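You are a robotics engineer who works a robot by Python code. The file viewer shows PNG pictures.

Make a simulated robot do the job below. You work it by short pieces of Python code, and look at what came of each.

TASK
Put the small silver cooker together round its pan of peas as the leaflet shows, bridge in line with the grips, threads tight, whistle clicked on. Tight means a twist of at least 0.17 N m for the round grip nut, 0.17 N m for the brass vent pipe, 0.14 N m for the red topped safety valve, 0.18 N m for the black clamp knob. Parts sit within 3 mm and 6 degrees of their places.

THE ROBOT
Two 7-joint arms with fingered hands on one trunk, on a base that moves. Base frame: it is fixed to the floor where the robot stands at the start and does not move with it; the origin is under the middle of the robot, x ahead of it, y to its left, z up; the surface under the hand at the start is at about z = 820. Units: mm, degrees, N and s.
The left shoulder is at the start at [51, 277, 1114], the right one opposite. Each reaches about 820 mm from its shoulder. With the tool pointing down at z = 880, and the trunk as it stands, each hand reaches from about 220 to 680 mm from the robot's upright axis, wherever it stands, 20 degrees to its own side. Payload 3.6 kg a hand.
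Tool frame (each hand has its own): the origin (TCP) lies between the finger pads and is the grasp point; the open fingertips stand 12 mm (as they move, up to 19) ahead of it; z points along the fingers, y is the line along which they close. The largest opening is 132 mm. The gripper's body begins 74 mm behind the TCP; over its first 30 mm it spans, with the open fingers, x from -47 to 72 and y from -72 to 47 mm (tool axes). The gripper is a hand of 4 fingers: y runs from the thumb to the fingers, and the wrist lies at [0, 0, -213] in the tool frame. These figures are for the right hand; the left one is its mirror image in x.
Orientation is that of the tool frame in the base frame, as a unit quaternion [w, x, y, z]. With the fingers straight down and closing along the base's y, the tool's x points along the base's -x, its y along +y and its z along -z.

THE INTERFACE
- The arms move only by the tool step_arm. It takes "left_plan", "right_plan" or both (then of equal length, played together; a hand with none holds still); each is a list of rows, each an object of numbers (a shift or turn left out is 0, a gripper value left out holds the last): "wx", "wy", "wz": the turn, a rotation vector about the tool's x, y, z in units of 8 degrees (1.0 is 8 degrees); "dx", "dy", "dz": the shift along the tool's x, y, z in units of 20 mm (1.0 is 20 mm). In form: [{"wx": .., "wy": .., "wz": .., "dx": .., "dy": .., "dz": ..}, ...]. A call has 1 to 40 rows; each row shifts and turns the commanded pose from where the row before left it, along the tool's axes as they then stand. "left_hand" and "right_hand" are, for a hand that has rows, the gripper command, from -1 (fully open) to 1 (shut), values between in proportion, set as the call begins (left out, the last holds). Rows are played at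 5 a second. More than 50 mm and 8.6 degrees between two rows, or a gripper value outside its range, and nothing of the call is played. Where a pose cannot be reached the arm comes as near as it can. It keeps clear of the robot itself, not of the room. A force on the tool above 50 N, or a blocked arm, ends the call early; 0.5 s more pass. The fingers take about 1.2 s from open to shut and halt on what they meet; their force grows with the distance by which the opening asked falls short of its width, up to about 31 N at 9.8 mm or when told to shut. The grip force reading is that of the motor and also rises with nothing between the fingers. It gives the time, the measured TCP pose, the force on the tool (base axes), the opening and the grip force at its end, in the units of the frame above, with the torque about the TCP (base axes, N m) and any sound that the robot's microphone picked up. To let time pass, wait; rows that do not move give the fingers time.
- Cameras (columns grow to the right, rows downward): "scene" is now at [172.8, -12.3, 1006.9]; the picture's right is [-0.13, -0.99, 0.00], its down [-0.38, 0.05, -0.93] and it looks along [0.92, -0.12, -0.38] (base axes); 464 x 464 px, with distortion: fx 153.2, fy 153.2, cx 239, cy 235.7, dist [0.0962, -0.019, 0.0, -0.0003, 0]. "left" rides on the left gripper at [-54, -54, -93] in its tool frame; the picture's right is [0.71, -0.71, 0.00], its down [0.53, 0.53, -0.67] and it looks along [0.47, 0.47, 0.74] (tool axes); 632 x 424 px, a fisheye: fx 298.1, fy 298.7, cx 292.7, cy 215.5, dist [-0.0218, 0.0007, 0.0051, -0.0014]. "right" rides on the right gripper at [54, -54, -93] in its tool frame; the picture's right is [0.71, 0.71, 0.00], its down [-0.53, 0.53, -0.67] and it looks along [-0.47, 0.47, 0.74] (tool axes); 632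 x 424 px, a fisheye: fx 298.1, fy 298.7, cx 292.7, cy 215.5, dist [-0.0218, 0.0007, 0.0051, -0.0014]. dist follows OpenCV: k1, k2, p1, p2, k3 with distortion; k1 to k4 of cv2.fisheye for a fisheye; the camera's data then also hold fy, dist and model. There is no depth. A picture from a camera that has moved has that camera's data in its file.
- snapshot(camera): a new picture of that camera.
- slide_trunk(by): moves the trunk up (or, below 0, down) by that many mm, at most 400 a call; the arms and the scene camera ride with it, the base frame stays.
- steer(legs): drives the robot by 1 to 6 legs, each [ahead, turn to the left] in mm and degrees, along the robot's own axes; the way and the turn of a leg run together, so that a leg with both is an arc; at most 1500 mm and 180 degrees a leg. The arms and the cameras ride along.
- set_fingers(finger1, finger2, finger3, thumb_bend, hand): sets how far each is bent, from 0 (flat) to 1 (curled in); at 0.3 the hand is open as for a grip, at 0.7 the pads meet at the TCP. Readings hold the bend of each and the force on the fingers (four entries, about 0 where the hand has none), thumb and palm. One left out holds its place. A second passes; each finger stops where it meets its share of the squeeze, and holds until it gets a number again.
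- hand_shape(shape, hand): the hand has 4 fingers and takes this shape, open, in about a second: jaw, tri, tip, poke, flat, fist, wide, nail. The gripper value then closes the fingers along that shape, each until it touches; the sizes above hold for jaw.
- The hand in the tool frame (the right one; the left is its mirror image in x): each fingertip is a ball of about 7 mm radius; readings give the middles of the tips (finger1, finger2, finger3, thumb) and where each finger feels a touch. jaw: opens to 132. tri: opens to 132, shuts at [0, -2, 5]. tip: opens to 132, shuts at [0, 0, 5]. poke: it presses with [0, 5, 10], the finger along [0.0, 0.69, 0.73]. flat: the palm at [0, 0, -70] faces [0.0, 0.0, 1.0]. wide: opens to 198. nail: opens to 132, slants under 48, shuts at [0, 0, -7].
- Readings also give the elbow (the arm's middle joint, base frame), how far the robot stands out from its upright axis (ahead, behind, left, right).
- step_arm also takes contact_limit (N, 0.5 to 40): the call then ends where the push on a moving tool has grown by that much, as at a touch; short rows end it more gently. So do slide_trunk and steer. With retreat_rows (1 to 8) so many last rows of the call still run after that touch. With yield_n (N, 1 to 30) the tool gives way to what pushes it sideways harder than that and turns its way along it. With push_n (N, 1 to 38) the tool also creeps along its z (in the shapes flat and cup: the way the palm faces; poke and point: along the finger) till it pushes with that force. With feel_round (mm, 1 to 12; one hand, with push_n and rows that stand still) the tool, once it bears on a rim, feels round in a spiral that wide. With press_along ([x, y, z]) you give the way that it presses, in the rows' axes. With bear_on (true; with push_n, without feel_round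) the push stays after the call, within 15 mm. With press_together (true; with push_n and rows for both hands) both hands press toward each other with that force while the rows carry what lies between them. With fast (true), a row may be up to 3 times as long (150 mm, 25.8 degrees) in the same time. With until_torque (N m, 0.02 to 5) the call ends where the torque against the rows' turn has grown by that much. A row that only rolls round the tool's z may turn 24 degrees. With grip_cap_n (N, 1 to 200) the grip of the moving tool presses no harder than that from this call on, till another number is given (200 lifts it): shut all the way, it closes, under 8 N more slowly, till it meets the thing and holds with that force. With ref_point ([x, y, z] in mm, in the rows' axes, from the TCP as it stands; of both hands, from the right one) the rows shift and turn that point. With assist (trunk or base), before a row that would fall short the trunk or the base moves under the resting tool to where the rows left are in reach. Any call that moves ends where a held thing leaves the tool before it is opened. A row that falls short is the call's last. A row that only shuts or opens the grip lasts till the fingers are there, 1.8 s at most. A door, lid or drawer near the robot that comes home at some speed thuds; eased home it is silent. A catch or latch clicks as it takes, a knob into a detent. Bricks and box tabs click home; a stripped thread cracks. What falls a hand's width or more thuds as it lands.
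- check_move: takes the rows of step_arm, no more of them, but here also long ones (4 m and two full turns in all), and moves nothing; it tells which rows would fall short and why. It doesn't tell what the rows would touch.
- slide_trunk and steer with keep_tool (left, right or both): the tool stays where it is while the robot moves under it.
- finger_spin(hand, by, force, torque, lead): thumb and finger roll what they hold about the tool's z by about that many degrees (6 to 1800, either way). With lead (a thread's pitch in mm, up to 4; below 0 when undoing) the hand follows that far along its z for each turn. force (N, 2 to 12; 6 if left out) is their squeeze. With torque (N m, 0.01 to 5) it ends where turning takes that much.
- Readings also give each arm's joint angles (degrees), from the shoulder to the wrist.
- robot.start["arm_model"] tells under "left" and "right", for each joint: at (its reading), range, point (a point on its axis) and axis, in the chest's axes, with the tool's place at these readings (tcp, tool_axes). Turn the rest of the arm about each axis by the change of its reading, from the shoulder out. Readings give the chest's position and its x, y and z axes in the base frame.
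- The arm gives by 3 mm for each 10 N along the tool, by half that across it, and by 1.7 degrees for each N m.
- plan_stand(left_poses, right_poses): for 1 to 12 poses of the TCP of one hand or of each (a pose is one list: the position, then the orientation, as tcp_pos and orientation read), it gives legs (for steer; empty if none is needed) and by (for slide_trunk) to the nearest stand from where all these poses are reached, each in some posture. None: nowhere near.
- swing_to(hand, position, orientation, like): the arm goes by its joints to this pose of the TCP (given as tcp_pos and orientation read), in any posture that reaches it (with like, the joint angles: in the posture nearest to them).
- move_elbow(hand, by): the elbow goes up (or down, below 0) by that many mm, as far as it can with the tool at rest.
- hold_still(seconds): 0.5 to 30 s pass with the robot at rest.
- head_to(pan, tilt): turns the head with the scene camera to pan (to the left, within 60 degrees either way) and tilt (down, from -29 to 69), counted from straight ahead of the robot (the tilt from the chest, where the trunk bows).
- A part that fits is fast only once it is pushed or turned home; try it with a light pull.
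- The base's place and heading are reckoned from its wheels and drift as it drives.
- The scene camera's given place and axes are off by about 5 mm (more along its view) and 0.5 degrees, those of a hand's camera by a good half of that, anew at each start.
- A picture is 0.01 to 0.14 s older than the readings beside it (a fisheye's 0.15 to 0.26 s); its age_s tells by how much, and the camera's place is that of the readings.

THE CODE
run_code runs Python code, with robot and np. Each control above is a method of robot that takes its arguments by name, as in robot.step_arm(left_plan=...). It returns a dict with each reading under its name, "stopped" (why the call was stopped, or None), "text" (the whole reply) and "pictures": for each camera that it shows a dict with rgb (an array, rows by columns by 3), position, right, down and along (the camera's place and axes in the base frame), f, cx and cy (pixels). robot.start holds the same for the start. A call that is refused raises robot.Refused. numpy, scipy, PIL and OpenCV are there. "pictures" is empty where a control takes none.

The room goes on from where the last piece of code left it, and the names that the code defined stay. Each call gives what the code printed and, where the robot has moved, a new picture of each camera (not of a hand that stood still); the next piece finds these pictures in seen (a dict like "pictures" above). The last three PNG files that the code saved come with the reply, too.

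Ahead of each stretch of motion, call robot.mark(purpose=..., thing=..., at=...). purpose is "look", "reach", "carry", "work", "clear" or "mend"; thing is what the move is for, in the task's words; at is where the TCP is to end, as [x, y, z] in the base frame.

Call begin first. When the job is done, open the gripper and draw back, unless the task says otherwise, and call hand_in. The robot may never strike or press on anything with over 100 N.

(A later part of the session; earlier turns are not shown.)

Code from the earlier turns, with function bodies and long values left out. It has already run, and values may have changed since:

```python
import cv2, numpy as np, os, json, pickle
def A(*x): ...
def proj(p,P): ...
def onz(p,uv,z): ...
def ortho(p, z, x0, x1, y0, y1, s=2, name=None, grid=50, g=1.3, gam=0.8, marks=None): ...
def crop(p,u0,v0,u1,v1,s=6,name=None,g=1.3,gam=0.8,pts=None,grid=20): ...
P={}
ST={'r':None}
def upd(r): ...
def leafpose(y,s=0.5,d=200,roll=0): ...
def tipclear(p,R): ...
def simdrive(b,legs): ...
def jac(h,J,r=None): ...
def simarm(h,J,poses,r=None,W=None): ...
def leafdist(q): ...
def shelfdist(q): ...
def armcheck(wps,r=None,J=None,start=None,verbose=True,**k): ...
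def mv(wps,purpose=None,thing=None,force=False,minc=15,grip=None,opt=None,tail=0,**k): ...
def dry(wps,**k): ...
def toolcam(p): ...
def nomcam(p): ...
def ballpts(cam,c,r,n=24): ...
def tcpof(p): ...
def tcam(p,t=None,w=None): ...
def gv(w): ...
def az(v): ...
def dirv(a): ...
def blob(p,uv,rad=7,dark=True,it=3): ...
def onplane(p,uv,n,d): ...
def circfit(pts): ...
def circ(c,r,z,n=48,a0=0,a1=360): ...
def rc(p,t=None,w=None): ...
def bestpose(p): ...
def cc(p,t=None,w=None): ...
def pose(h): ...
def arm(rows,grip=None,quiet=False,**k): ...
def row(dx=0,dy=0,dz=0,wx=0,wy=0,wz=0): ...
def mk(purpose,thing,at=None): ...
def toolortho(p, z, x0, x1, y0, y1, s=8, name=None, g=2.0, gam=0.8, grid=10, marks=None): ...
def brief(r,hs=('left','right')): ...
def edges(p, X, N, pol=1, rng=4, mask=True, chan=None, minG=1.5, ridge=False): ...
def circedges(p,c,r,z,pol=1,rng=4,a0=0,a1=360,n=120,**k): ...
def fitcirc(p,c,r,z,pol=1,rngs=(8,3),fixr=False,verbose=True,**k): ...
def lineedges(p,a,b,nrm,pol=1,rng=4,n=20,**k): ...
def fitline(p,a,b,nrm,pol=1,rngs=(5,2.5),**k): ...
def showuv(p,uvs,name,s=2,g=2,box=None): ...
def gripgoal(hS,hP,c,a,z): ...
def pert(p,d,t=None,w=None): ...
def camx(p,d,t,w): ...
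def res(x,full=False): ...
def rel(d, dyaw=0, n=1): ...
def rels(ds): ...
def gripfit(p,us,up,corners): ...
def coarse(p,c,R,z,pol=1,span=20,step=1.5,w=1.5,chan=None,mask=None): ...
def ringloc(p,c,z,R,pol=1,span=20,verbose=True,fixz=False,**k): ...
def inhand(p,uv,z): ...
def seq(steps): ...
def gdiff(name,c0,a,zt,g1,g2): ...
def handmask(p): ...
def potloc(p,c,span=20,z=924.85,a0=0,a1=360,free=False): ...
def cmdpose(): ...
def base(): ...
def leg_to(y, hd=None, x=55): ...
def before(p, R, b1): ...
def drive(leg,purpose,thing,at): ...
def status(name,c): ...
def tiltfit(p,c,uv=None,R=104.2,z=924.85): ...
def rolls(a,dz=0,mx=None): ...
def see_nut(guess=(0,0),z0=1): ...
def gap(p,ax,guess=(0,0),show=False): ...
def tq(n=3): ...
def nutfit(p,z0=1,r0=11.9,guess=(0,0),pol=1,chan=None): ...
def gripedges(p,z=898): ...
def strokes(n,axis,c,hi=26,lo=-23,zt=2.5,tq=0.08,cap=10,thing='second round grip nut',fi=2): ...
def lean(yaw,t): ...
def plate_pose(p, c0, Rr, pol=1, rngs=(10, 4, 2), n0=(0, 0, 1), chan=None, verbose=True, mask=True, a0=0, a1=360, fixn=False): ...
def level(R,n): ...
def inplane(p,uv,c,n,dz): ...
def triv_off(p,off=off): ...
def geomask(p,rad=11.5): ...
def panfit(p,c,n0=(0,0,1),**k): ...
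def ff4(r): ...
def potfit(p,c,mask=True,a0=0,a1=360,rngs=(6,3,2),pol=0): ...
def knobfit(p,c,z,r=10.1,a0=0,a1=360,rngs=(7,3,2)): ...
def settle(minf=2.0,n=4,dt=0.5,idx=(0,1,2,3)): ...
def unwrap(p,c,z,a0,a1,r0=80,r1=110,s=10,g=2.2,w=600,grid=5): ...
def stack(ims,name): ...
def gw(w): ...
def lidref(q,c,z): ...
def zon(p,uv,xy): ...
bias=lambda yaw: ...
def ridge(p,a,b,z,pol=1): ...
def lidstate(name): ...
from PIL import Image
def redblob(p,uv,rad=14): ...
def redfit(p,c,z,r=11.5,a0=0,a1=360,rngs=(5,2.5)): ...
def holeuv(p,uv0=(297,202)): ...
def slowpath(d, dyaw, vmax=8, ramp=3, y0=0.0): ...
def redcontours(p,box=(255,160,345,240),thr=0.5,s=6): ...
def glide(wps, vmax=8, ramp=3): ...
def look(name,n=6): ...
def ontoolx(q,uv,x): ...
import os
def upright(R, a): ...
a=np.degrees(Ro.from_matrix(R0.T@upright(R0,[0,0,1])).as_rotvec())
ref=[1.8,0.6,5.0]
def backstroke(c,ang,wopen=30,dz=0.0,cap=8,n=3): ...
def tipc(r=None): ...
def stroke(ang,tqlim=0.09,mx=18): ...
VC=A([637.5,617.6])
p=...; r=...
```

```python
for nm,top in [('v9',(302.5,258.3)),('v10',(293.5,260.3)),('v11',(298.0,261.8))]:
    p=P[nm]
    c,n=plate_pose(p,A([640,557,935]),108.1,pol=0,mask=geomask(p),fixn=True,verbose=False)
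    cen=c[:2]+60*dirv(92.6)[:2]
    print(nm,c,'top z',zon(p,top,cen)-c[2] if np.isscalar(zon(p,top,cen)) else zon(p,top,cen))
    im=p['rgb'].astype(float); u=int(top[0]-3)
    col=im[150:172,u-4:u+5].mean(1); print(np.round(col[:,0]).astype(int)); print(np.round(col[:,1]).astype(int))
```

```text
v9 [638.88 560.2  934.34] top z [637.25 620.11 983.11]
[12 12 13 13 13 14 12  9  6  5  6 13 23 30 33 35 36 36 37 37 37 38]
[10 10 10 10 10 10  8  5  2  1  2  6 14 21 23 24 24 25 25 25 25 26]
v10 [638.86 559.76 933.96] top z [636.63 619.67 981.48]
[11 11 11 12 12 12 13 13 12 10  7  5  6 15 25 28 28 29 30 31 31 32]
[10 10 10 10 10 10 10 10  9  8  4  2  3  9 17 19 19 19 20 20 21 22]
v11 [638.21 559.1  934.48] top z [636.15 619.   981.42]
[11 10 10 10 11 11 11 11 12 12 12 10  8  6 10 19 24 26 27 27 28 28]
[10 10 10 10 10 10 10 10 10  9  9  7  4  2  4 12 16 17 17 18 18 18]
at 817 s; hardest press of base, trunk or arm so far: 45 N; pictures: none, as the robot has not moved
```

```python
mk('work','brass vent pipe',[637,617.3,949.6])
r=backstroke(A([636.6,617.2]),275,dz=-0.2,cap=12)
if not r['stopped']:
    r=stroke(275,mx=10,tqlim=0.09)
    r=upd(robot.hold_still(seconds=0.5)); print(r['right_mean force'],r['right_torque'])
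    p=look('v12'); crop(p,240,120,360,270,s=6,name='a.png',g=1.8,grid=10)
```

```text
t 823.2 base [41.8, 196.6, 88.2] trunk -501.0
  right p [635.3, 618.5, 951.5] yaw 136.1 tilt [-0.2 -0.2] F [-0.2, -0.5, -1.3] T [0.01, 0.0, -0.02] w 18.8 g 12.0 jaw
     ff [11.9, 10.9, 11.0, 0.1, 9.8, 0.1] tips [[16.3, -0.3, 5.0], [0.0, 16.0, 5.1], [-14.2, 0.3, 5.1], [-0.5, -14.5, 4.3]] J [  59   86  -76   78  100  -71 -134] elb z 1254.1
  >> left_mean force: [-0.23, 0.05, 0.08]
  >> right_mean force: [0.1, 0.01, 0.03]
  >> right_touch: [[13.0, -0.3, 3.7], [1.1, 11.7, 4.0], [-11.4, 0.9, 4.0], [-0.2, -10.9, 4.1]]
t 829.3 base [41.8, 196.6, 88.2] trunk -501.0
  right p [635.5, 617.1, 951.7] yaw -139.0 tilt [-0.2 -0.3] F [0.8, -0.5, 0.3] T [0.03, -0.03, 0.02] w 18.4 g 12.1 jaw
     ff [11.5, 11.3, 11.0, 0.0, 9.8, 0.1] tips [[16.3, -0.3, 5.0], [0.0, 16.0, 5.1], [-14.2, 0.3, 5.1], [-0.5, -14.5, 4.3]] J [ 67  87 -88  78 105 -68 140] elb z 1269.3
  >> right_touch: [[12.0, -1.1, 4.4], [-0.1, 12.1, 3.9], [-10.5, 0.1, 4.0], [0.7, -11.2, 4.2]]
[0.97, -0.78, -0.14] [0.03, -0.01, 0.0]
  look v12 tcp [635.2 617.3 951.7] yaw -138.9 tilt [-0.3 -0.3]
at 830 s; hardest press of base, trunk or arm so far: 45 N; pictures: scene, a.png
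```

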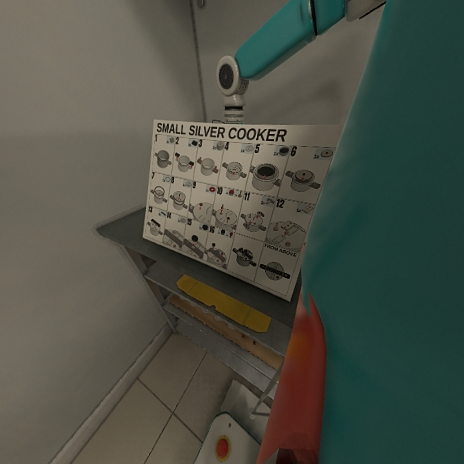

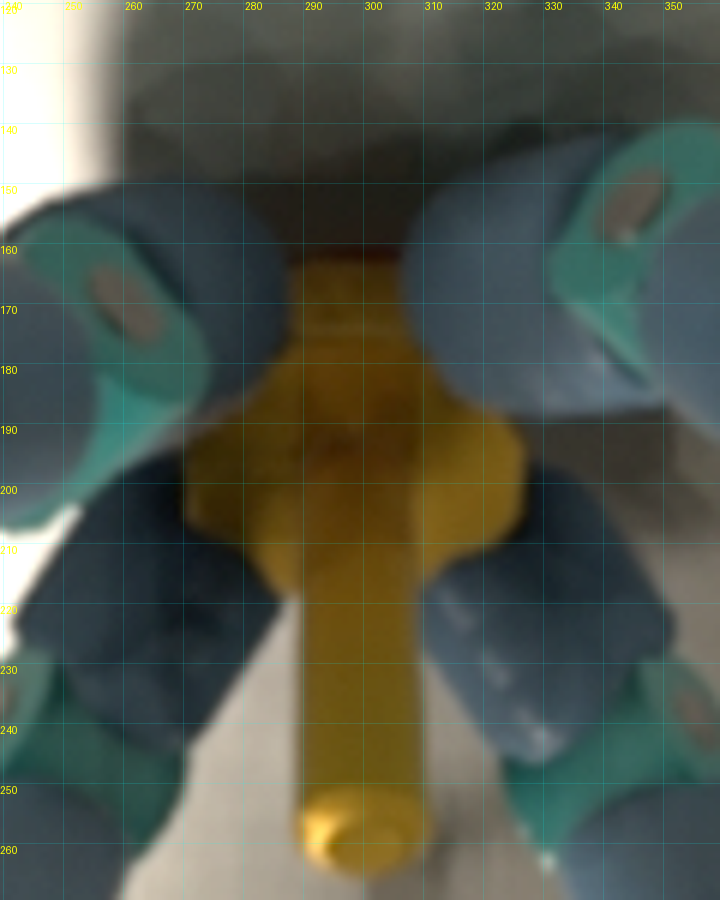

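```python
for nm,top in [('v9',(302.5,258.3)),('v10',(293.5,260.3)),('v11',(298.0,261.8)),('v12',(300.5,260.5))]:
    p=P[nm]
    c,n=plate_pose(p,A([640,557,935]),108.1,pol=0,mask=geomask(p),fixn=True,verbose=False)
    cen=c[:2]+60*dirv(92.6)[:2]
    print(nm,'tcp',p['tp'],'lid',c,'rel',c-p['tp'],'top',zon(p,top,cen)[2]-c[2])
ims=[]
for nm in ['v9','v10','v11','v12']:
    crop(P[nm],270,50,330,330,s=4,name='t.png',g=2.5,grid=20); ims.append(Image.open('t.png').copy())
Wd=Image.new('RGB',(960,1120))
for i,im in enumerate(ims): Wd.paste(im,(240*i,0))
Wd.save('a.png'); os.remove('t.png')
```

```text
v9 tcp [635.59 617.87 951.4 ] lid [638.88 560.2  934.34] rel [  3.29 -57.67 -17.06] top 48.76581943159795
v10 tcp [638.03 617.88 949.66] lid [638.86 559.76 933.96] rel [  0.83 -58.11 -15.7 ] top 47.52454547105151
v11 tcp [636.09 618.1  949.64] lid [638.21 559.1  934.48] rel [  2.12 -59.   -15.16] top 46.94068958202138
v12 tcp [635.19 617.3  951.74] lid [638.19 559.1  937.23] rel [  2.99 -58.2  -14.51] top 46.53445848813362
at 830 s; hardest press of base, trunk or arm so far: 45 N; pictures: a.png
```

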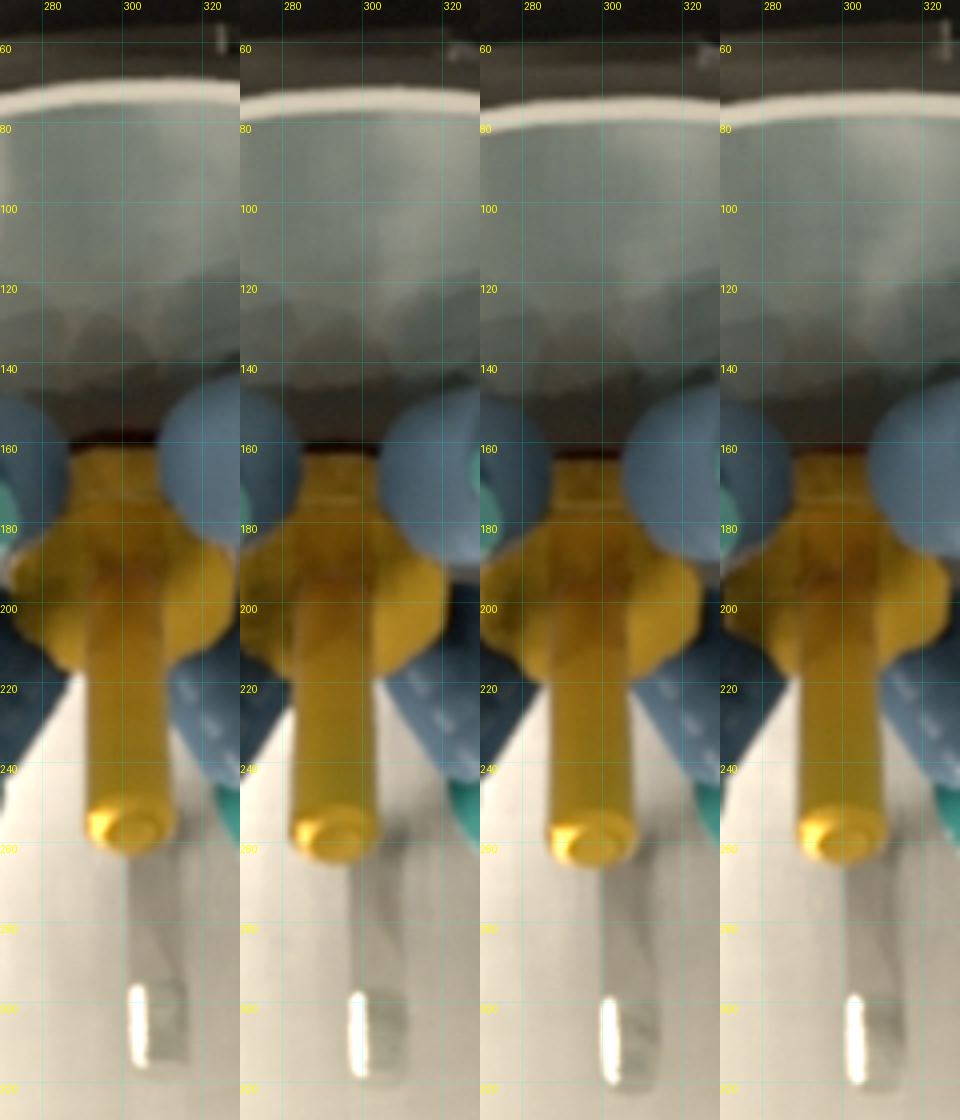

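```python
mk('work','brass vent pipe',[636,617.3,952])
r=backstroke(A([636.0,617.0]),270,dz=-0.5,cap=18)
if not r['stopped']:
    r=stroke(240,mx=7,tqlim=0.09)
    tq(2)
    p=look('v13'); crop(p,240,120,360,270,s=6,name='a.png',g=1.8,grid=10)
```

```text
t 836.6 base [41.8, 196.6, 88.2] trunk -501.0
  right p [635.3, 618.1, 950.1] yaw 131.0 tilt [-0.1 -0.3] F [-1.1, -0.1, 0.0] T [0.0, 0.03, -0.04] w 22.7 g 18.2 jaw
     ff [15.5, 15.5, 15.4, 0.0, 15.6, 0.1] tips [[15.7, 0.4, 3.8], [-0.3, 15.8, 4.4], [-15.2, 0.3, 3.6], [0.0, -15.2, 3.8]] J [  59   86  -76   78  100  -71 -129] elb z 1254.9
  >> left_mean force: [-0.05, 0.14, 0.16]
  >> right_mean force: [-0.06, 0.35, 0.05]
  >> right_touch: [[12.7, 0.1, 3.3], [-0.7, 11.5, 5.1], [-11.2, 0.4, 4.1], [0.2, -12.4, 4.3]]
t 838.3 base [41.8, 196.6, 88.2] trunk -499.0
  right p [636.0, 617.1, 951.2] yaw 104.8 tilt [ 0.  -0.2] F [0.7, 0.0, -0.1] T [0.03, 0.03, 0.05] w 22.7 g 18.1 jaw
     ff [15.9, 15.0, 15.6, 0.0, 16.2, 0.0] tips [[15.7, 0.4, 3.8], [-0.3, 15.8, 4.4], [-15.2, 0.3, 3.6], [0.0, -15.2, 3.8]] J [  62   87  -79   78  102  -70 -103] elb z 1256.0
  >> right_touch: [[13.0, -0.1, 3.4], [0.3, 11.9, 3.9], [-11.0, 0.5, 4.2], [0.2, -12.3, 4.6]]
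  >> stopped in row 5 (right hand): the torque grew by the amount asked; the commanded pose is now the measured one
  Tz [0.06, 0.01] mean 0.035 F [1.9, 0.4, 0.4] ff [16.0, 15.0, 15.4, 0.0, 16.4, 0.1]
  look v13 tcp [636.  617.2 950.8] yaw 104.7 tilt [-0.1 -0.2]
at 839 s; hardest press of base, trunk or arm so far: 45 N; pictures: scene, right, a.png
```

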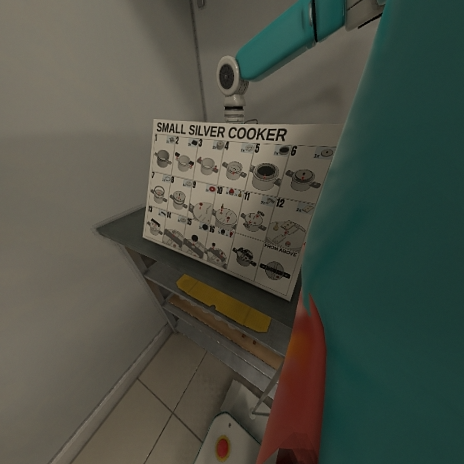

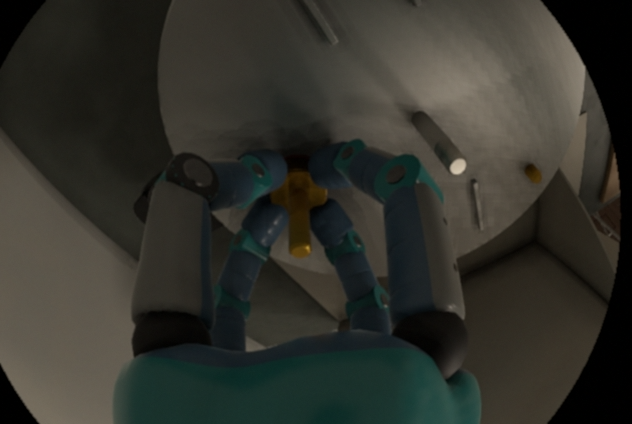

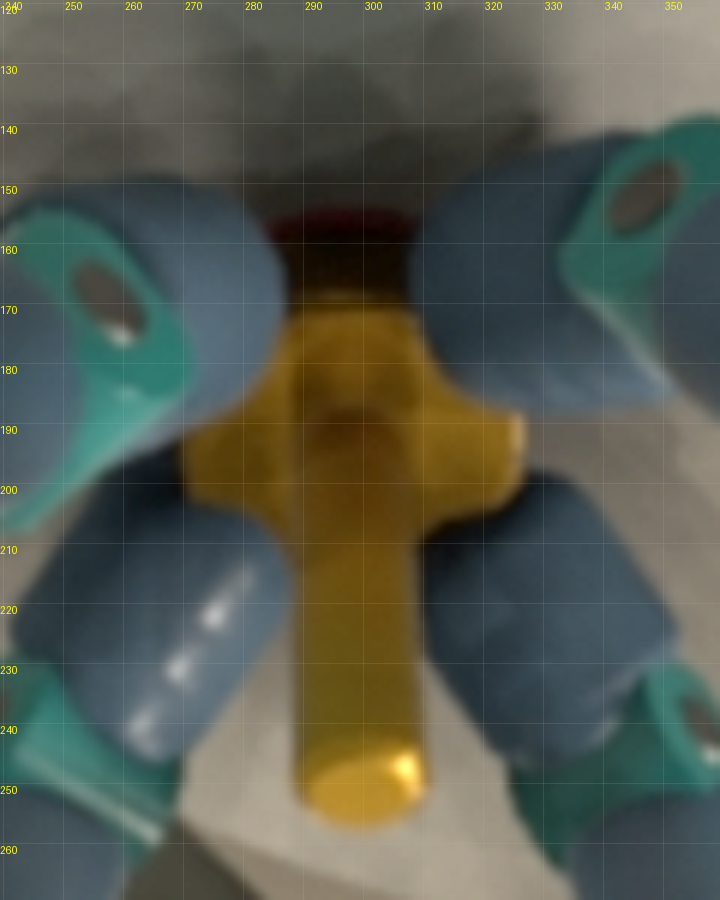

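```python
r=arm([row(wz=4)]*30,until_torque=0.12)
tq(3)
```

```text
t 840.7 base [41.8, 196.6, 88.2] trunk -499.0
  right p [636.5, 617.0, 950.9] yaw 93.2 tilt [0.2 0. ] F [-0.1, -0.3, 0.7] T [0.0, 0.01, 0.11] w 22.7 g 18.2 jaw
     ff [15.9, 16.1, 16.0, 0.0, 15.5, 0.0] tips [[15.7, 0.4, 3.8], [-0.3, 15.8, 4.4], [-15.2, 0.3, 3.6], [0.0, -15.2, 3.8]] J [ 61  87 -79  78 101 -70 -92] elb z 1257.1
  >> right_touch: [[13.1, -0.7, 4.3], [0.1, 11.6, 3.7], [-10.7, 0.8, 4.3], [0.1, -12.4, 3.8]]
  >> stopped in row 4 (right hand): the torque grew by the amount asked; the commanded pose is now the measured one
  Tz [0.11, 0.13, 0.12] mean 0.120 F [-1.1, -0.3, -0.7] ff [15.7, 16.0, 16.0, 0.1, 15.3, 0.1]
at 842 s; hardest press of base, trunk or arm so far: 45 N; pictures: scene, right
```

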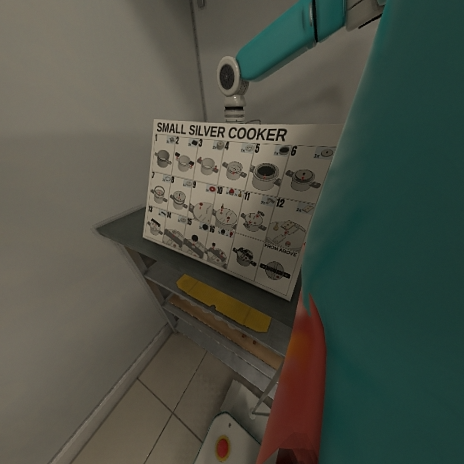

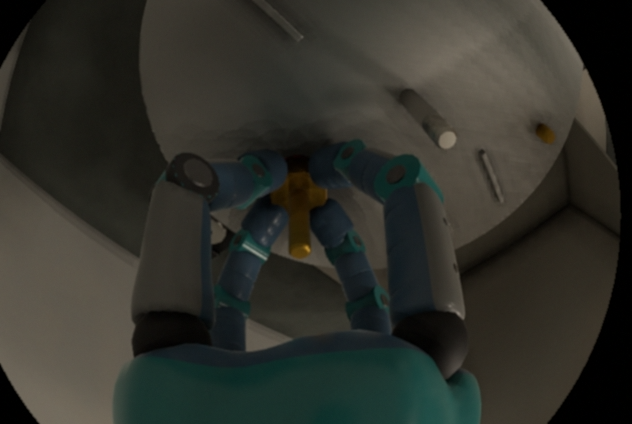

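```python
pa=look('v14')
r=arm([row(wz=2)]*7,until_torque=0.14)
tq(4)
pb=look('v15')
def brass(p,uv,rad=9):
    im=p['rgb'].astype(float); u,v=int(round(uv[0])),int(round(uv[1]))
    for it in range(3):
        sub=im[max(v-rad,0):v+rad+1,u-rad:u+rad+1]; yy,xx=np.mgrid[max(v-rad,0):v+rad+1,u-rad:u+rad+1]
        w=np.clip((sub[...,0]-sub[...,2])/(sub[...,0]+sub[...,2]+10)-0.3,0,0.3)
        c=A([(w*xx).sum(),(w*yy).sum()])/w.sum(); u,v=int(round(c[0])),int(round(c[1]))
    return c
for p in (P['v13'],pa,pb):
    c,n=plate_pose(p,A([638,558,935]),108.1,pol=0,mask=geomask(p),fixn=True,verbose=False)
    uv=brass(p,proj(p,c+81*dirv(226)+A([0,0,4.5])),13); q=onz(p,uv,c[2]+4.5)
    print(c,q,az(q-c),np.linalg.norm((q-c)[:2]))
```

```text
look v14 tcp [636.7 617.5 950.9] yaw 93.2 tilt [0.2 0. ]
t 844.9 base [41.8, 196.6, 88.2] trunk -499.0
  right p [636.0, 617.4, 948.6] yaw 79.3 tilt [0.3 0.2] F [1.9, 0.6, 0.7] T [0.04, 0.03, 0.16] w 22.4 g 17.6 jaw
     ff [17.6, 15.0, 16.2, 0.1, 15.9, 0.0] tips [[15.7, 0.4, 3.8], [-0.6, 14.8, 4.3], [-14.7, 0.0, 3.7], [0.0, -15.2, 3.8]] J [ 61  87 -79  79 101 -70 -77] elb z 1257.1
  >> right_touch: [[13.7, 0.4, 2.9], [-0.2, 11.6, 2.0], [-9.9, -0.2, 2.4], [0.2, -11.2, 3.3]]
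  Tz [0.11, 0.09, 0.12, 0.06] mean 0.095 F [2.5, 1.2, 0.1] ff [17.3, 14.9, 15.8, 0.0, 15.7, 0.0]
  look v15 tcp [636.7 617.7 948.7] yaw 79.2 tilt [0.3 0.2]
[639.35 555.78 935.15] [581.73 498.   939.65] -134.92613664293967 81.60027021706505
[639.14 556.   935.27] [581.42 498.31 939.77] -135.01869782084063 81.61276633101508
[637.76 557.01 935.7 ] [579.58 499.41 940.2 ] -135.2836872925124 81.87152701868123
at 847 s; hardest press of base, trunk or arm so far: 45 N; pictures: scene, right
```

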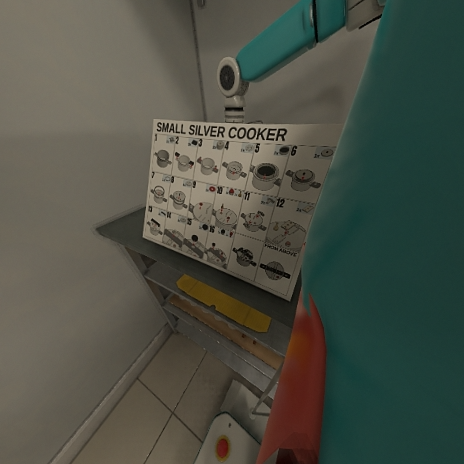

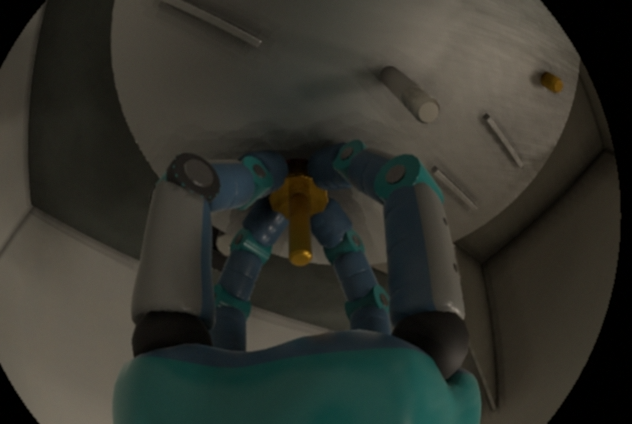

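```python
ims=[]
for nm in ['v13','v14','v15']:
    crop(P[nm],260,140,340,230,s=6,name='t.png',g=3.2,grid=20); ims.append(Image.open('t.png').copy())
Wd=Image.new('RGB',(1440,540))
for i,im in enumerate(ims): Wd.paste(im,(480*i,0))
Wd.save('a.png'); os.remove('t.png')
ims=[]
for nm in ['v14','v15']:
    ortho(P[nm],935,560,760,470,680,s=3,name='t.png',grid=20,g=2); ims.append(Image.open('t.png').copy())
Wd=Image.new('RGB',(1260,600))
for i,im in enumerate(ims): Wd.paste(im,(630*i,0))
Wd.save('b.png'); os.remove('t.png')
for nm in ['v14','v15']:
    p=P[nm]; plate_pose(p,A([638,558,935]),108.1,pol=0,mask=geomask(p),fixn=False)
```

```text
disc centre [639.27 556.05 935.2 ] tilt [0.1 0. ] n 48 med 0.06 | in tool [61.49  0.84 15.73]
  disc centre [637.44 555.56 936.08] tilt [-0.3 -0.6] n 46 med 0.05 | in tool [ 60.96 -12.3   12.34]
at 847 s; hardest press of base, trunk or arm so far: 45 N; pictures: a.png, b.png
```

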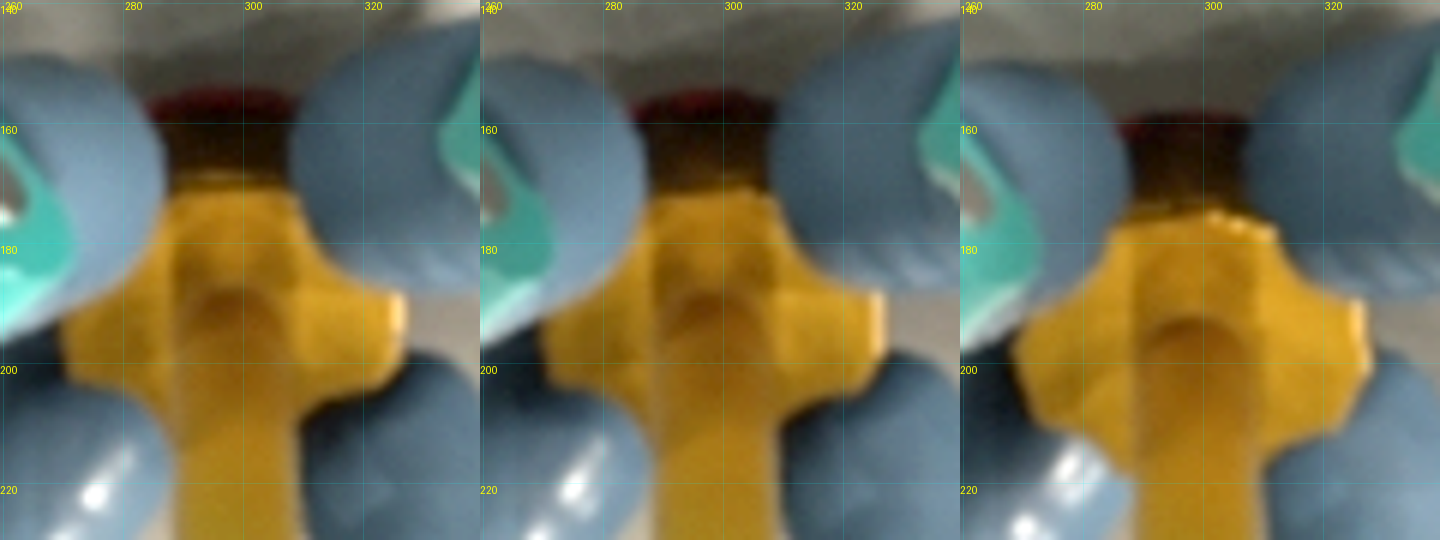

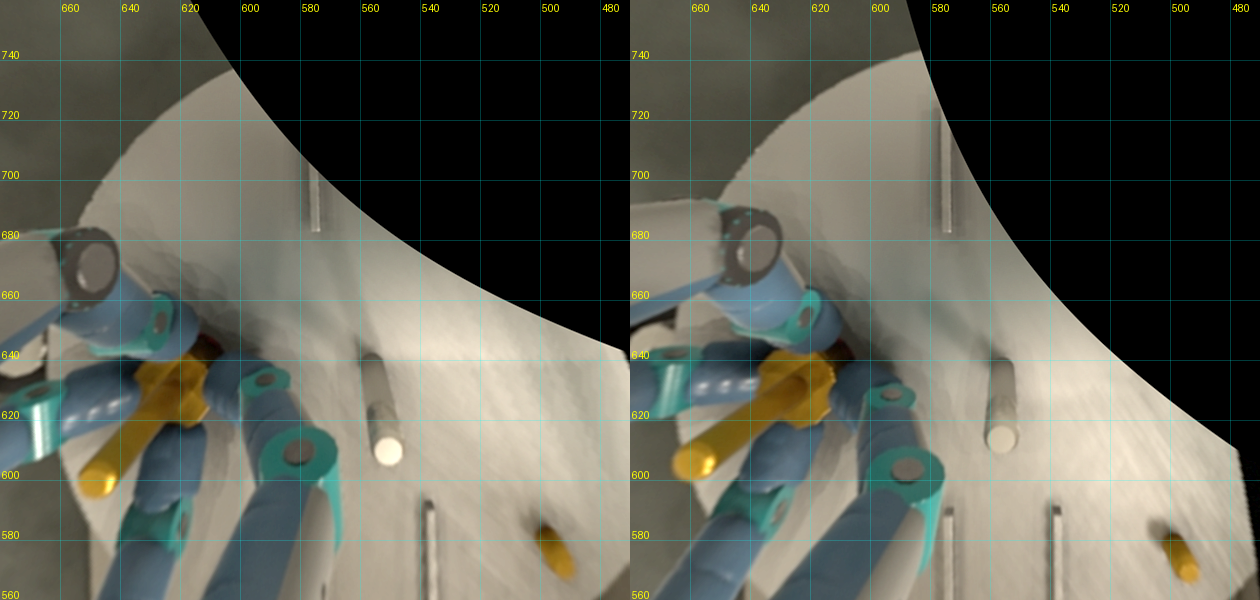

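```python
mk('work','brass vent pipe',[636.5,617.5,949])
r=arm([row()]*3,grip=1,grip_cap_n=26)
for i in range(3):
    r=arm([row(wz=1.5)]*4,quiet=True); 
    print(r['right_tcp_pos'],r['right_torque'],r['right_force'],ff4(r),r['stopped'])
    t=tq(2)
    if t>0.2: break
p=look('v16')
ims=[]
for nm in ['v15','v16']:
    crop(P[nm],260,140,340,230,s=6,name='t.png',g=3.2,grid=20); ims.append(Image.open('t.png').copy())
Wd=Image.new('RGB',(960,540))
for i,im in enumerate(ims): Wd.paste(im,(480*i,0))
Wd.save('a.png'); os.remove('t.png')
c,n=plate_pose(p,A([638,558,935]),108.1,pol=0,mask=geomask(p),fixn=True)
uv=brass(p,proj(p,c+81*dirv(225)+A([0,0,4.5])),13); q=onz(p,uv,c[2]+4.5); print(c,q,az(q-c))
```

```text
t 848.0 base [41.8, 196.6, 88.2] trunk -499.0
  right p [636.0, 617.3, 948.5] yaw 79.1 tilt [0.3 0.2] F [2.1, 0.8, 0.1] T [0.07, -0.02, 0.1] w 22.6 g 26.5 jaw
     ff [24.6, 22.3, 22.7, 0.0, 23.5, 0.0] tips [[14.8, -0.4, 4.4], [-0.6, 14.8, 4.3], [-13.0, 0.0, 4.1], [0.0, -14.0, 3.0]] J [ 61  87 -79  79 101 -70 -77] elb z 1257.1
  >> left_mean force: [0.24, 0.22, -0.3]
  >> right_mean force: [2.15, 0.45, -0.23]
  >> right_touch: [[11.8, -0.2, 3.6], [0.4, 10.9, 2.7], [-9.8, 0.0, 3.3], [0.0, -11.3, 3.2]]
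[635.8, 617.5, 948.3] [0.04, 0.03, 0.17] [2.5, -0.8, 0.4] [33.3 20.6 20.5 21.5] None
  Tz [0.29, 0.13] mean 0.210 F [2.4, 0.4, 0.1] ff [44.6, 20.5, 23.5, 0.1, 21.4, 0.1]
  look v16 tcp [636.1 617.7 948.1] yaw 73.1 tilt [ 0.2 -0.2]
  disc centre [637.52 557.24 935.66] tilt [-0. -0.] n 49 med 0.05 | in tool [ 57.4  -18.84  12.62]
[637.52 557.24 935.66] [578.48 500.18 940.16] -135.98296873909618
at 850 s; hardest press of base, trunk or arm so far: 45 N; pictures: scene, right, a.png
```

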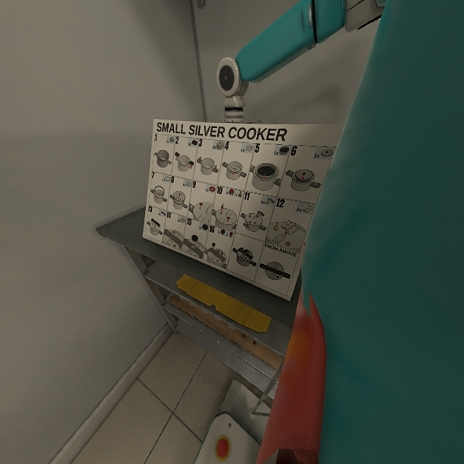

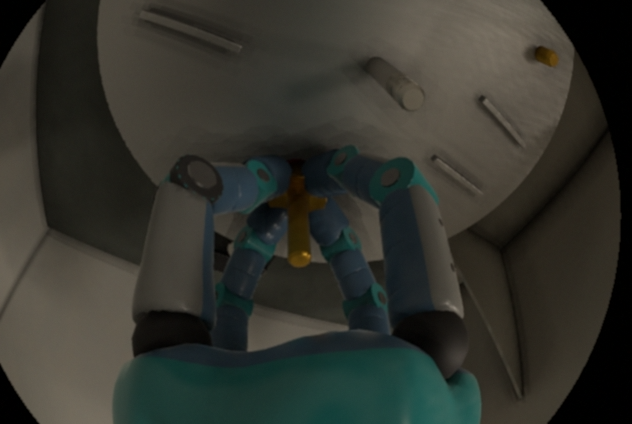

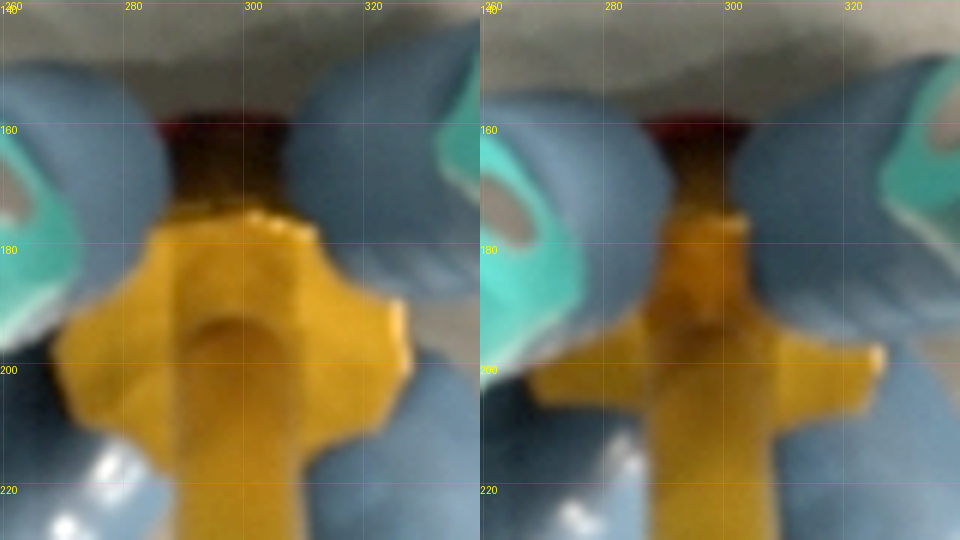

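```python
r=ST['r']
for k in ['right_fingertips','right_finger forces','right_touch','right_width','right_bend','right_torque','right_force','right_tcp_pos','right_grip_force']: print(k,r.get(k))
crop(P['v16'],200,100,400,300,s=5,name='a.png',g=3,grid=20)
```

```text
right_fingertips [[11.8, 0.0, 1.8], [-0.1, 11.8, 3.5], [-9.9, -0.4, 3.4], [0.2, -11.7, 2.6]]
right_finger forces [44.6, 20.5, 23.5, 0.1, 21.4, 0.1]
right_touch [[11.8, 0.8, 6.4], [0.0, 10.8, 8.6], [-9.9, 0.3, 3.1], [1.8, -13.0, 7.5]]
right_width 20.8
right_bend [0.68, 0.68, 0.69, 0.64]
right_torque [0.06, -0.02, 0.13]
right_force [2.4, 0.4, 0.1]
right_tcp_pos [635.8, 617.5, 948.4]
right_grip_force 25.7
at 850 s; hardest press of base, trunk or arm so far: 45 N; pictures: a.png
```

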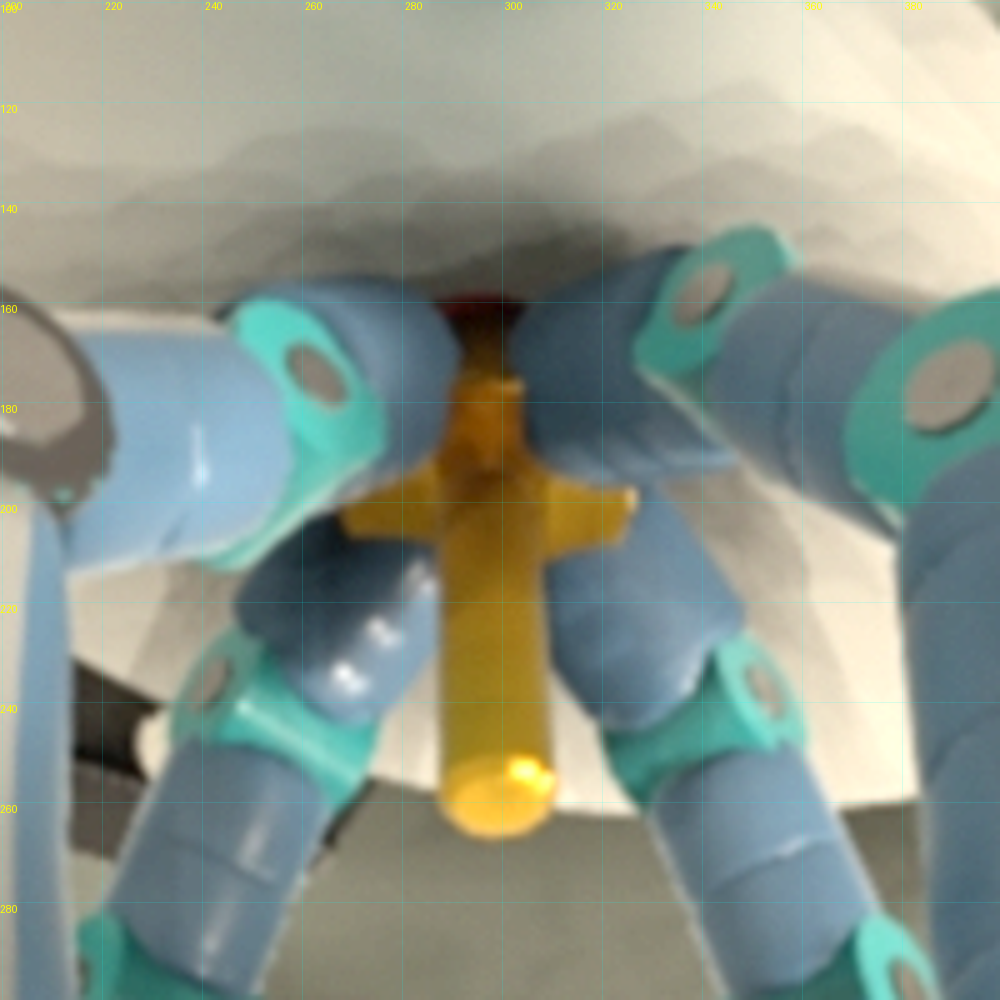

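```python
mk('work','brass vent pipe',[636.5,617.5,949])
r=arm([row()]*4,grip=gv(30),grip_cap_n=18)
r=upd(robot.hold_still(seconds=0.5))
p=look('v17')
c,n=plate_pose(p,A([638,558,935]),108.1,pol=0,mask=geomask(p),fixn=False)
c,n=plate_pose(p,A([638,558,935]),108.1,pol=0,mask=geomask(p),fixn=True)
uv=brass(p,proj(p,c+81*dirv(225)+A([0,0,4.5])),13); q=onz(p,uv,c[2]+4.5); print(c,q,az(q-c))
ortho(p,c[2]+10.8,615,660,595,640,s=18,name='a.png',grid=5,g=3)
```

```text
t 852.0 base [41.8, 196.6, 88.2] trunk -499.0
  right p [637.1, 617.6, 949.8] yaw 72.9 tilt [ 0.5 -0.2] F [-0.5, -0.4, 0.6] T [0.0, 0.01, -0.02] w 27.1 g 0.2 jaw
     ff [0.1, 0.1, 0.4, 0.1, 0.2, 0.0] tips [[15.9, 0.5, 2.7], [0.1, 15.8, 3.8], [-15.3, -0.6, 2.6], [-0.2, -15.9, 3.6]] J [ 61  87 -79  79 101 -70 -71] elb z 1258.2
  >> left_mean force: [0.1, -0.32, 0.17]
  >> right_mean force: [0.9, 0.15, -1.58]
  look v17 tcp [636.4 617.1 949.9] yaw 72.9 tilt [ 0.4 -0.2]
  disc centre [637.58 555.53 934.99] tilt [-0.4 -0.1] n 48 med 0.04 | in tool [ 58.47 -19.15  15.11]
  disc centre [638.2  555.85 934.79] tilt [-0.  0.] n 46 med 0.05 | in tool [ 57.98 -19.65  15.31]
[638.2  555.85 934.79] [579.17 499.81 939.29] -136.4888044322958
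at 853 s; hardest press of base, trunk or arm so far: 45 N; pictures: scene, right, a.png
```

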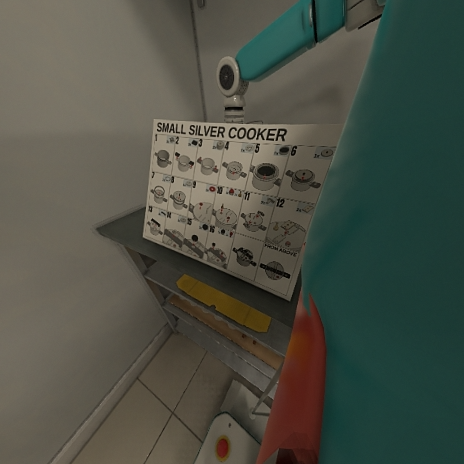

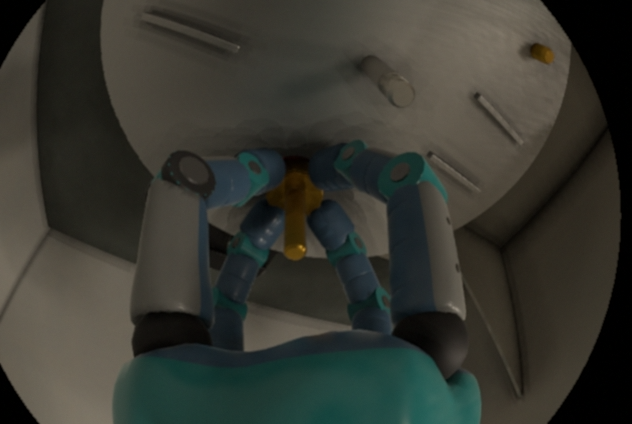

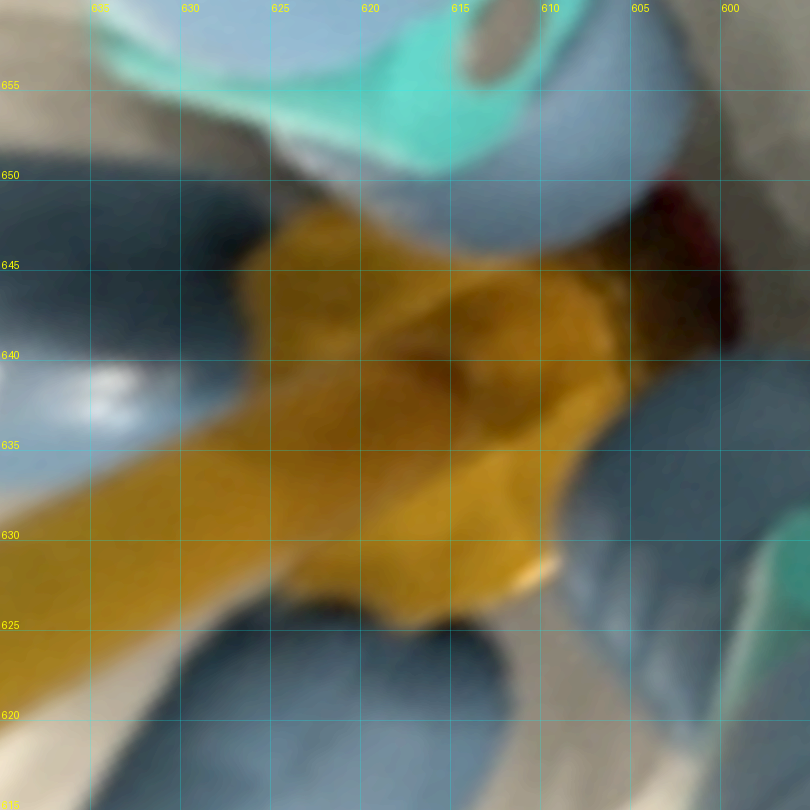

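```python
r=arm([row()]*2+seq([(0,0,-0.6)])+[row()]*2,grip=gv(35))
r=upd(robot.hold_still(seconds=0.5))
p=look('v18')
c,n=plate_pose(p,A([638,558,935]),108.1,pol=0,mask=geomask(p),fixn=True)
ortho(p,c[2]+10.8,615,660,595,640,s=18,name='a.png',grid=5,g=3)
brief(r,'right')
```

```text
t 853.9 base [41.8, 196.6, 88.2] trunk -499.0
  right p [637.1, 617.5, 949.8] yaw 72.9 tilt [ 0.5 -0.2] F [0.2, 1.1, 0.2] T [0.03, 0.0, 0.02] w 34.3 g 0.0 jaw
     ff [0.0, 0.0, 0.0, 0.0, 0.0, 0.0] tips [[24.2, -0.2, 4.8], [-0.1, 24.1, 4.7], [-23.8, -0.4, 4.8], [0.2, -24.1, 5.3]] J [ 61  87 -79  79 101 -70 -71] elb z 1258.2
  >> left_mean force: [-0.11, -0.34, 0.01]
  >> right_mean force: [0.17, 0.01, -0.11]
  look v18 tcp [636.3 617.  949.9] yaw 72.9 tilt [ 0.4 -0.2]
  disc centre [638.21 555.81 934.76] tilt [-0.  0.] n 43 med 0.06 | in tool [ 57.91 -19.67  15.34]
t 854.4 base [41.8, 196.6, 88.2] trunk -499.0
  right p [637.1, 617.5, 949.8] yaw 72.9 tilt [ 0.5 -0.2] F [-0.1, -0.6, -0.8] T [-0.01, 0.01, -0.01] w 34.1 g 0.0 jaw
     ff [0.1, 0.1, 0.0, 0.0, 0.1, 0.0] tips [[23.7, -0.4, 6.2], [-0.1, 24.1, 4.7], [-23.8, -0.4, 4.8], [0.2, -24.1, 5.3]] J [ 61  87 -79  79 101 -70 -71] elb z 1258.2
  >> left_mean force: [0.14, -0.11, 0.12]
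  >> right_mean force: [-0.01, -0.21, 0.12]
at 854 s; hardest press of base, trunk or arm so far: 45 N; pictures: scene, right, a.png
```

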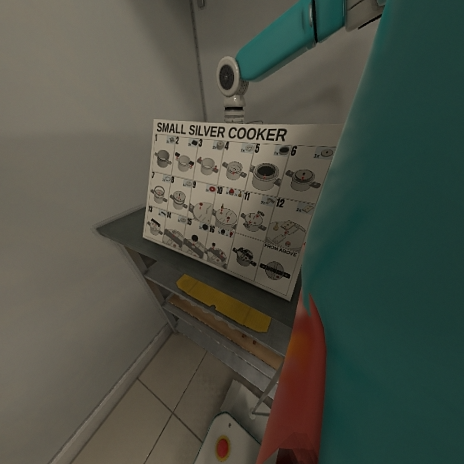

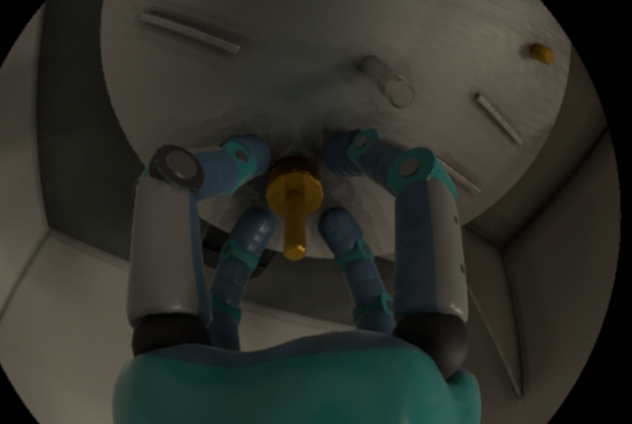

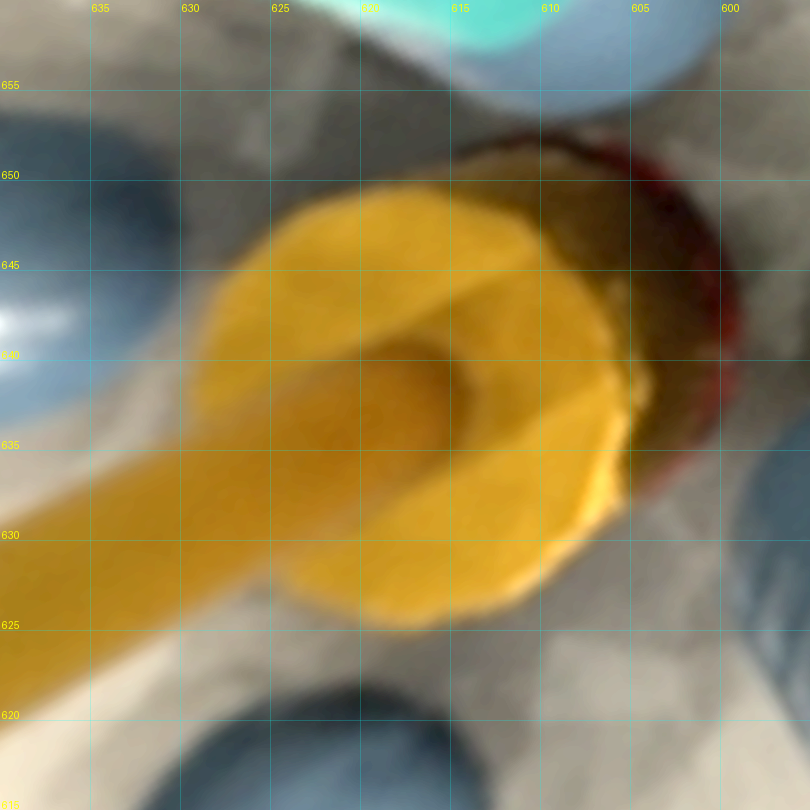

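```python
r=arm(seq([(0.2,0.5,-0.8)])+[row()],quiet=True)
r=arm([row()]*3,grip=1,grip_cap_n=20)
t0=tq(2)
r=arm([row(wz=2)]*12,until_torque=0.2)
tq(3)
p=look('v19')
c,n=plate_pose(p,A([638,558,935]),108.1,pol=0,mask=geomask(p),fixn=True)
ortho(p,c[2]+10.8,615,660,595,640,s=18,name='a.png',grid=5,g=3)
uv=brass(p,proj(p,c+81*dirv(224)+A([0,0,4.5])),13); q=onz(p,uv,c[2]+4.5); print(c,q,az(q-c))
```

```text
t 856.7 base [41.8, 196.6, 88.2] trunk -499.0
  right p [637.7, 616.1, 947.4] yaw 73.2 tilt [ 0.2 -0.1] F [2.3, -1.3, 0.1] T [-0.06, -0.03, 0.1] w 17.8 g 19.8 jaw
     ff [19.8, 18.2, 18.1, 0.1, 21.8, 0.0] tips [[13.6, -0.4, 5.1], [-0.6, 15.3, 4.8], [-14.9, 0.4, 4.8], [-0.1, -13.7, 5.6]] J [ 61  87 -79  78 101 -70 -71] elb z 1257.0
  >> left_mean force: [0.09, -0.19, 0.03]
  >> right_mean force: [0.51, -0.41, 0.16]
  >> right_touch: [[11.1, 0.1, 3.8], [0.2, 12.3, 5.1], [-12.4, -0.4, 3.8], [0.0, -10.9, 5.2]]
  Tz [0.1, 0.09] mean 0.095 F [1.7, -1.2, -0.4] ff [21.4, 16.9, 17.7, 0.0, 17.8, 0.0]
t 860.9 base [41.8, 196.6, 88.2] trunk -499.0
  right p [636.0, 616.6, 947.5] yaw 56.4 tilt [ 0.2 -0.3] F [0.9, 0.0, 0.1] T [-0.06, -0.02, 0.02] w 16.7 g 20.2 jaw
     ff [18.1, 26.2, 17.3, 0.1, 18.1, 0.0] tips [[11.7, 0.7, 3.7], [-0.6, 11.8, 3.2], [-13.2, 0.4, 4.9], [-0.4, -11.9, 3.6]] J [ 61  86 -78  78 101 -70 -55] elb z 1257.1
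  >> right_touch: [[10.6, -1.7, 11.2], [-0.6, 11.3, 7.6], [-12.1, -0.4, 10.5], [0.4, -12.6, 5.1]]
  >> stopped in row 10 (right hand): the torque grew by the amount asked; the commanded pose is now the measured one
  Tz [0.02, 0.01, 0.03] mean 0.020 F [2.7, -0.8, -0.2] ff [18.1, 26.4, 17.4, 0.1, 18.2, 0.0]
  look v19 tcp [636.2 617.  947.6] yaw 56.3 tilt [ 0.2 -0.3]
  disc centre [636.06 556.22 934.94] tilt [0. 0.] n 51 med 0.04 | in tool [ 50.65 -33.52  12.96]
Traceback (most recent call last):
  File "code267", line 10, in <module>
    uv=brass(p,proj(p,c+81*dirv(224)+A([0,0,4.5])),13); q=onz(p,uv,c[2]+4.5); print(c,q,az(q-c))
  File "code261", line 9, in brass
    sub=im[max(v-rad,0):v+rad+1,u-rad:u+rad+1]; yy,xx=np.mgrid[max(v-rad,0):v+rad+1,u-rad:u+rad+1]
                                                      ~~~~~~~~^^^^^^^^^^^^^^^^^^^^^^^^^^^^^^^^^^^^
ValueError: negative dimensions are not allowed
at 862 s; hardest press of base, trunk or arm so far: 45 N; pictures: scene, right, a.png
```

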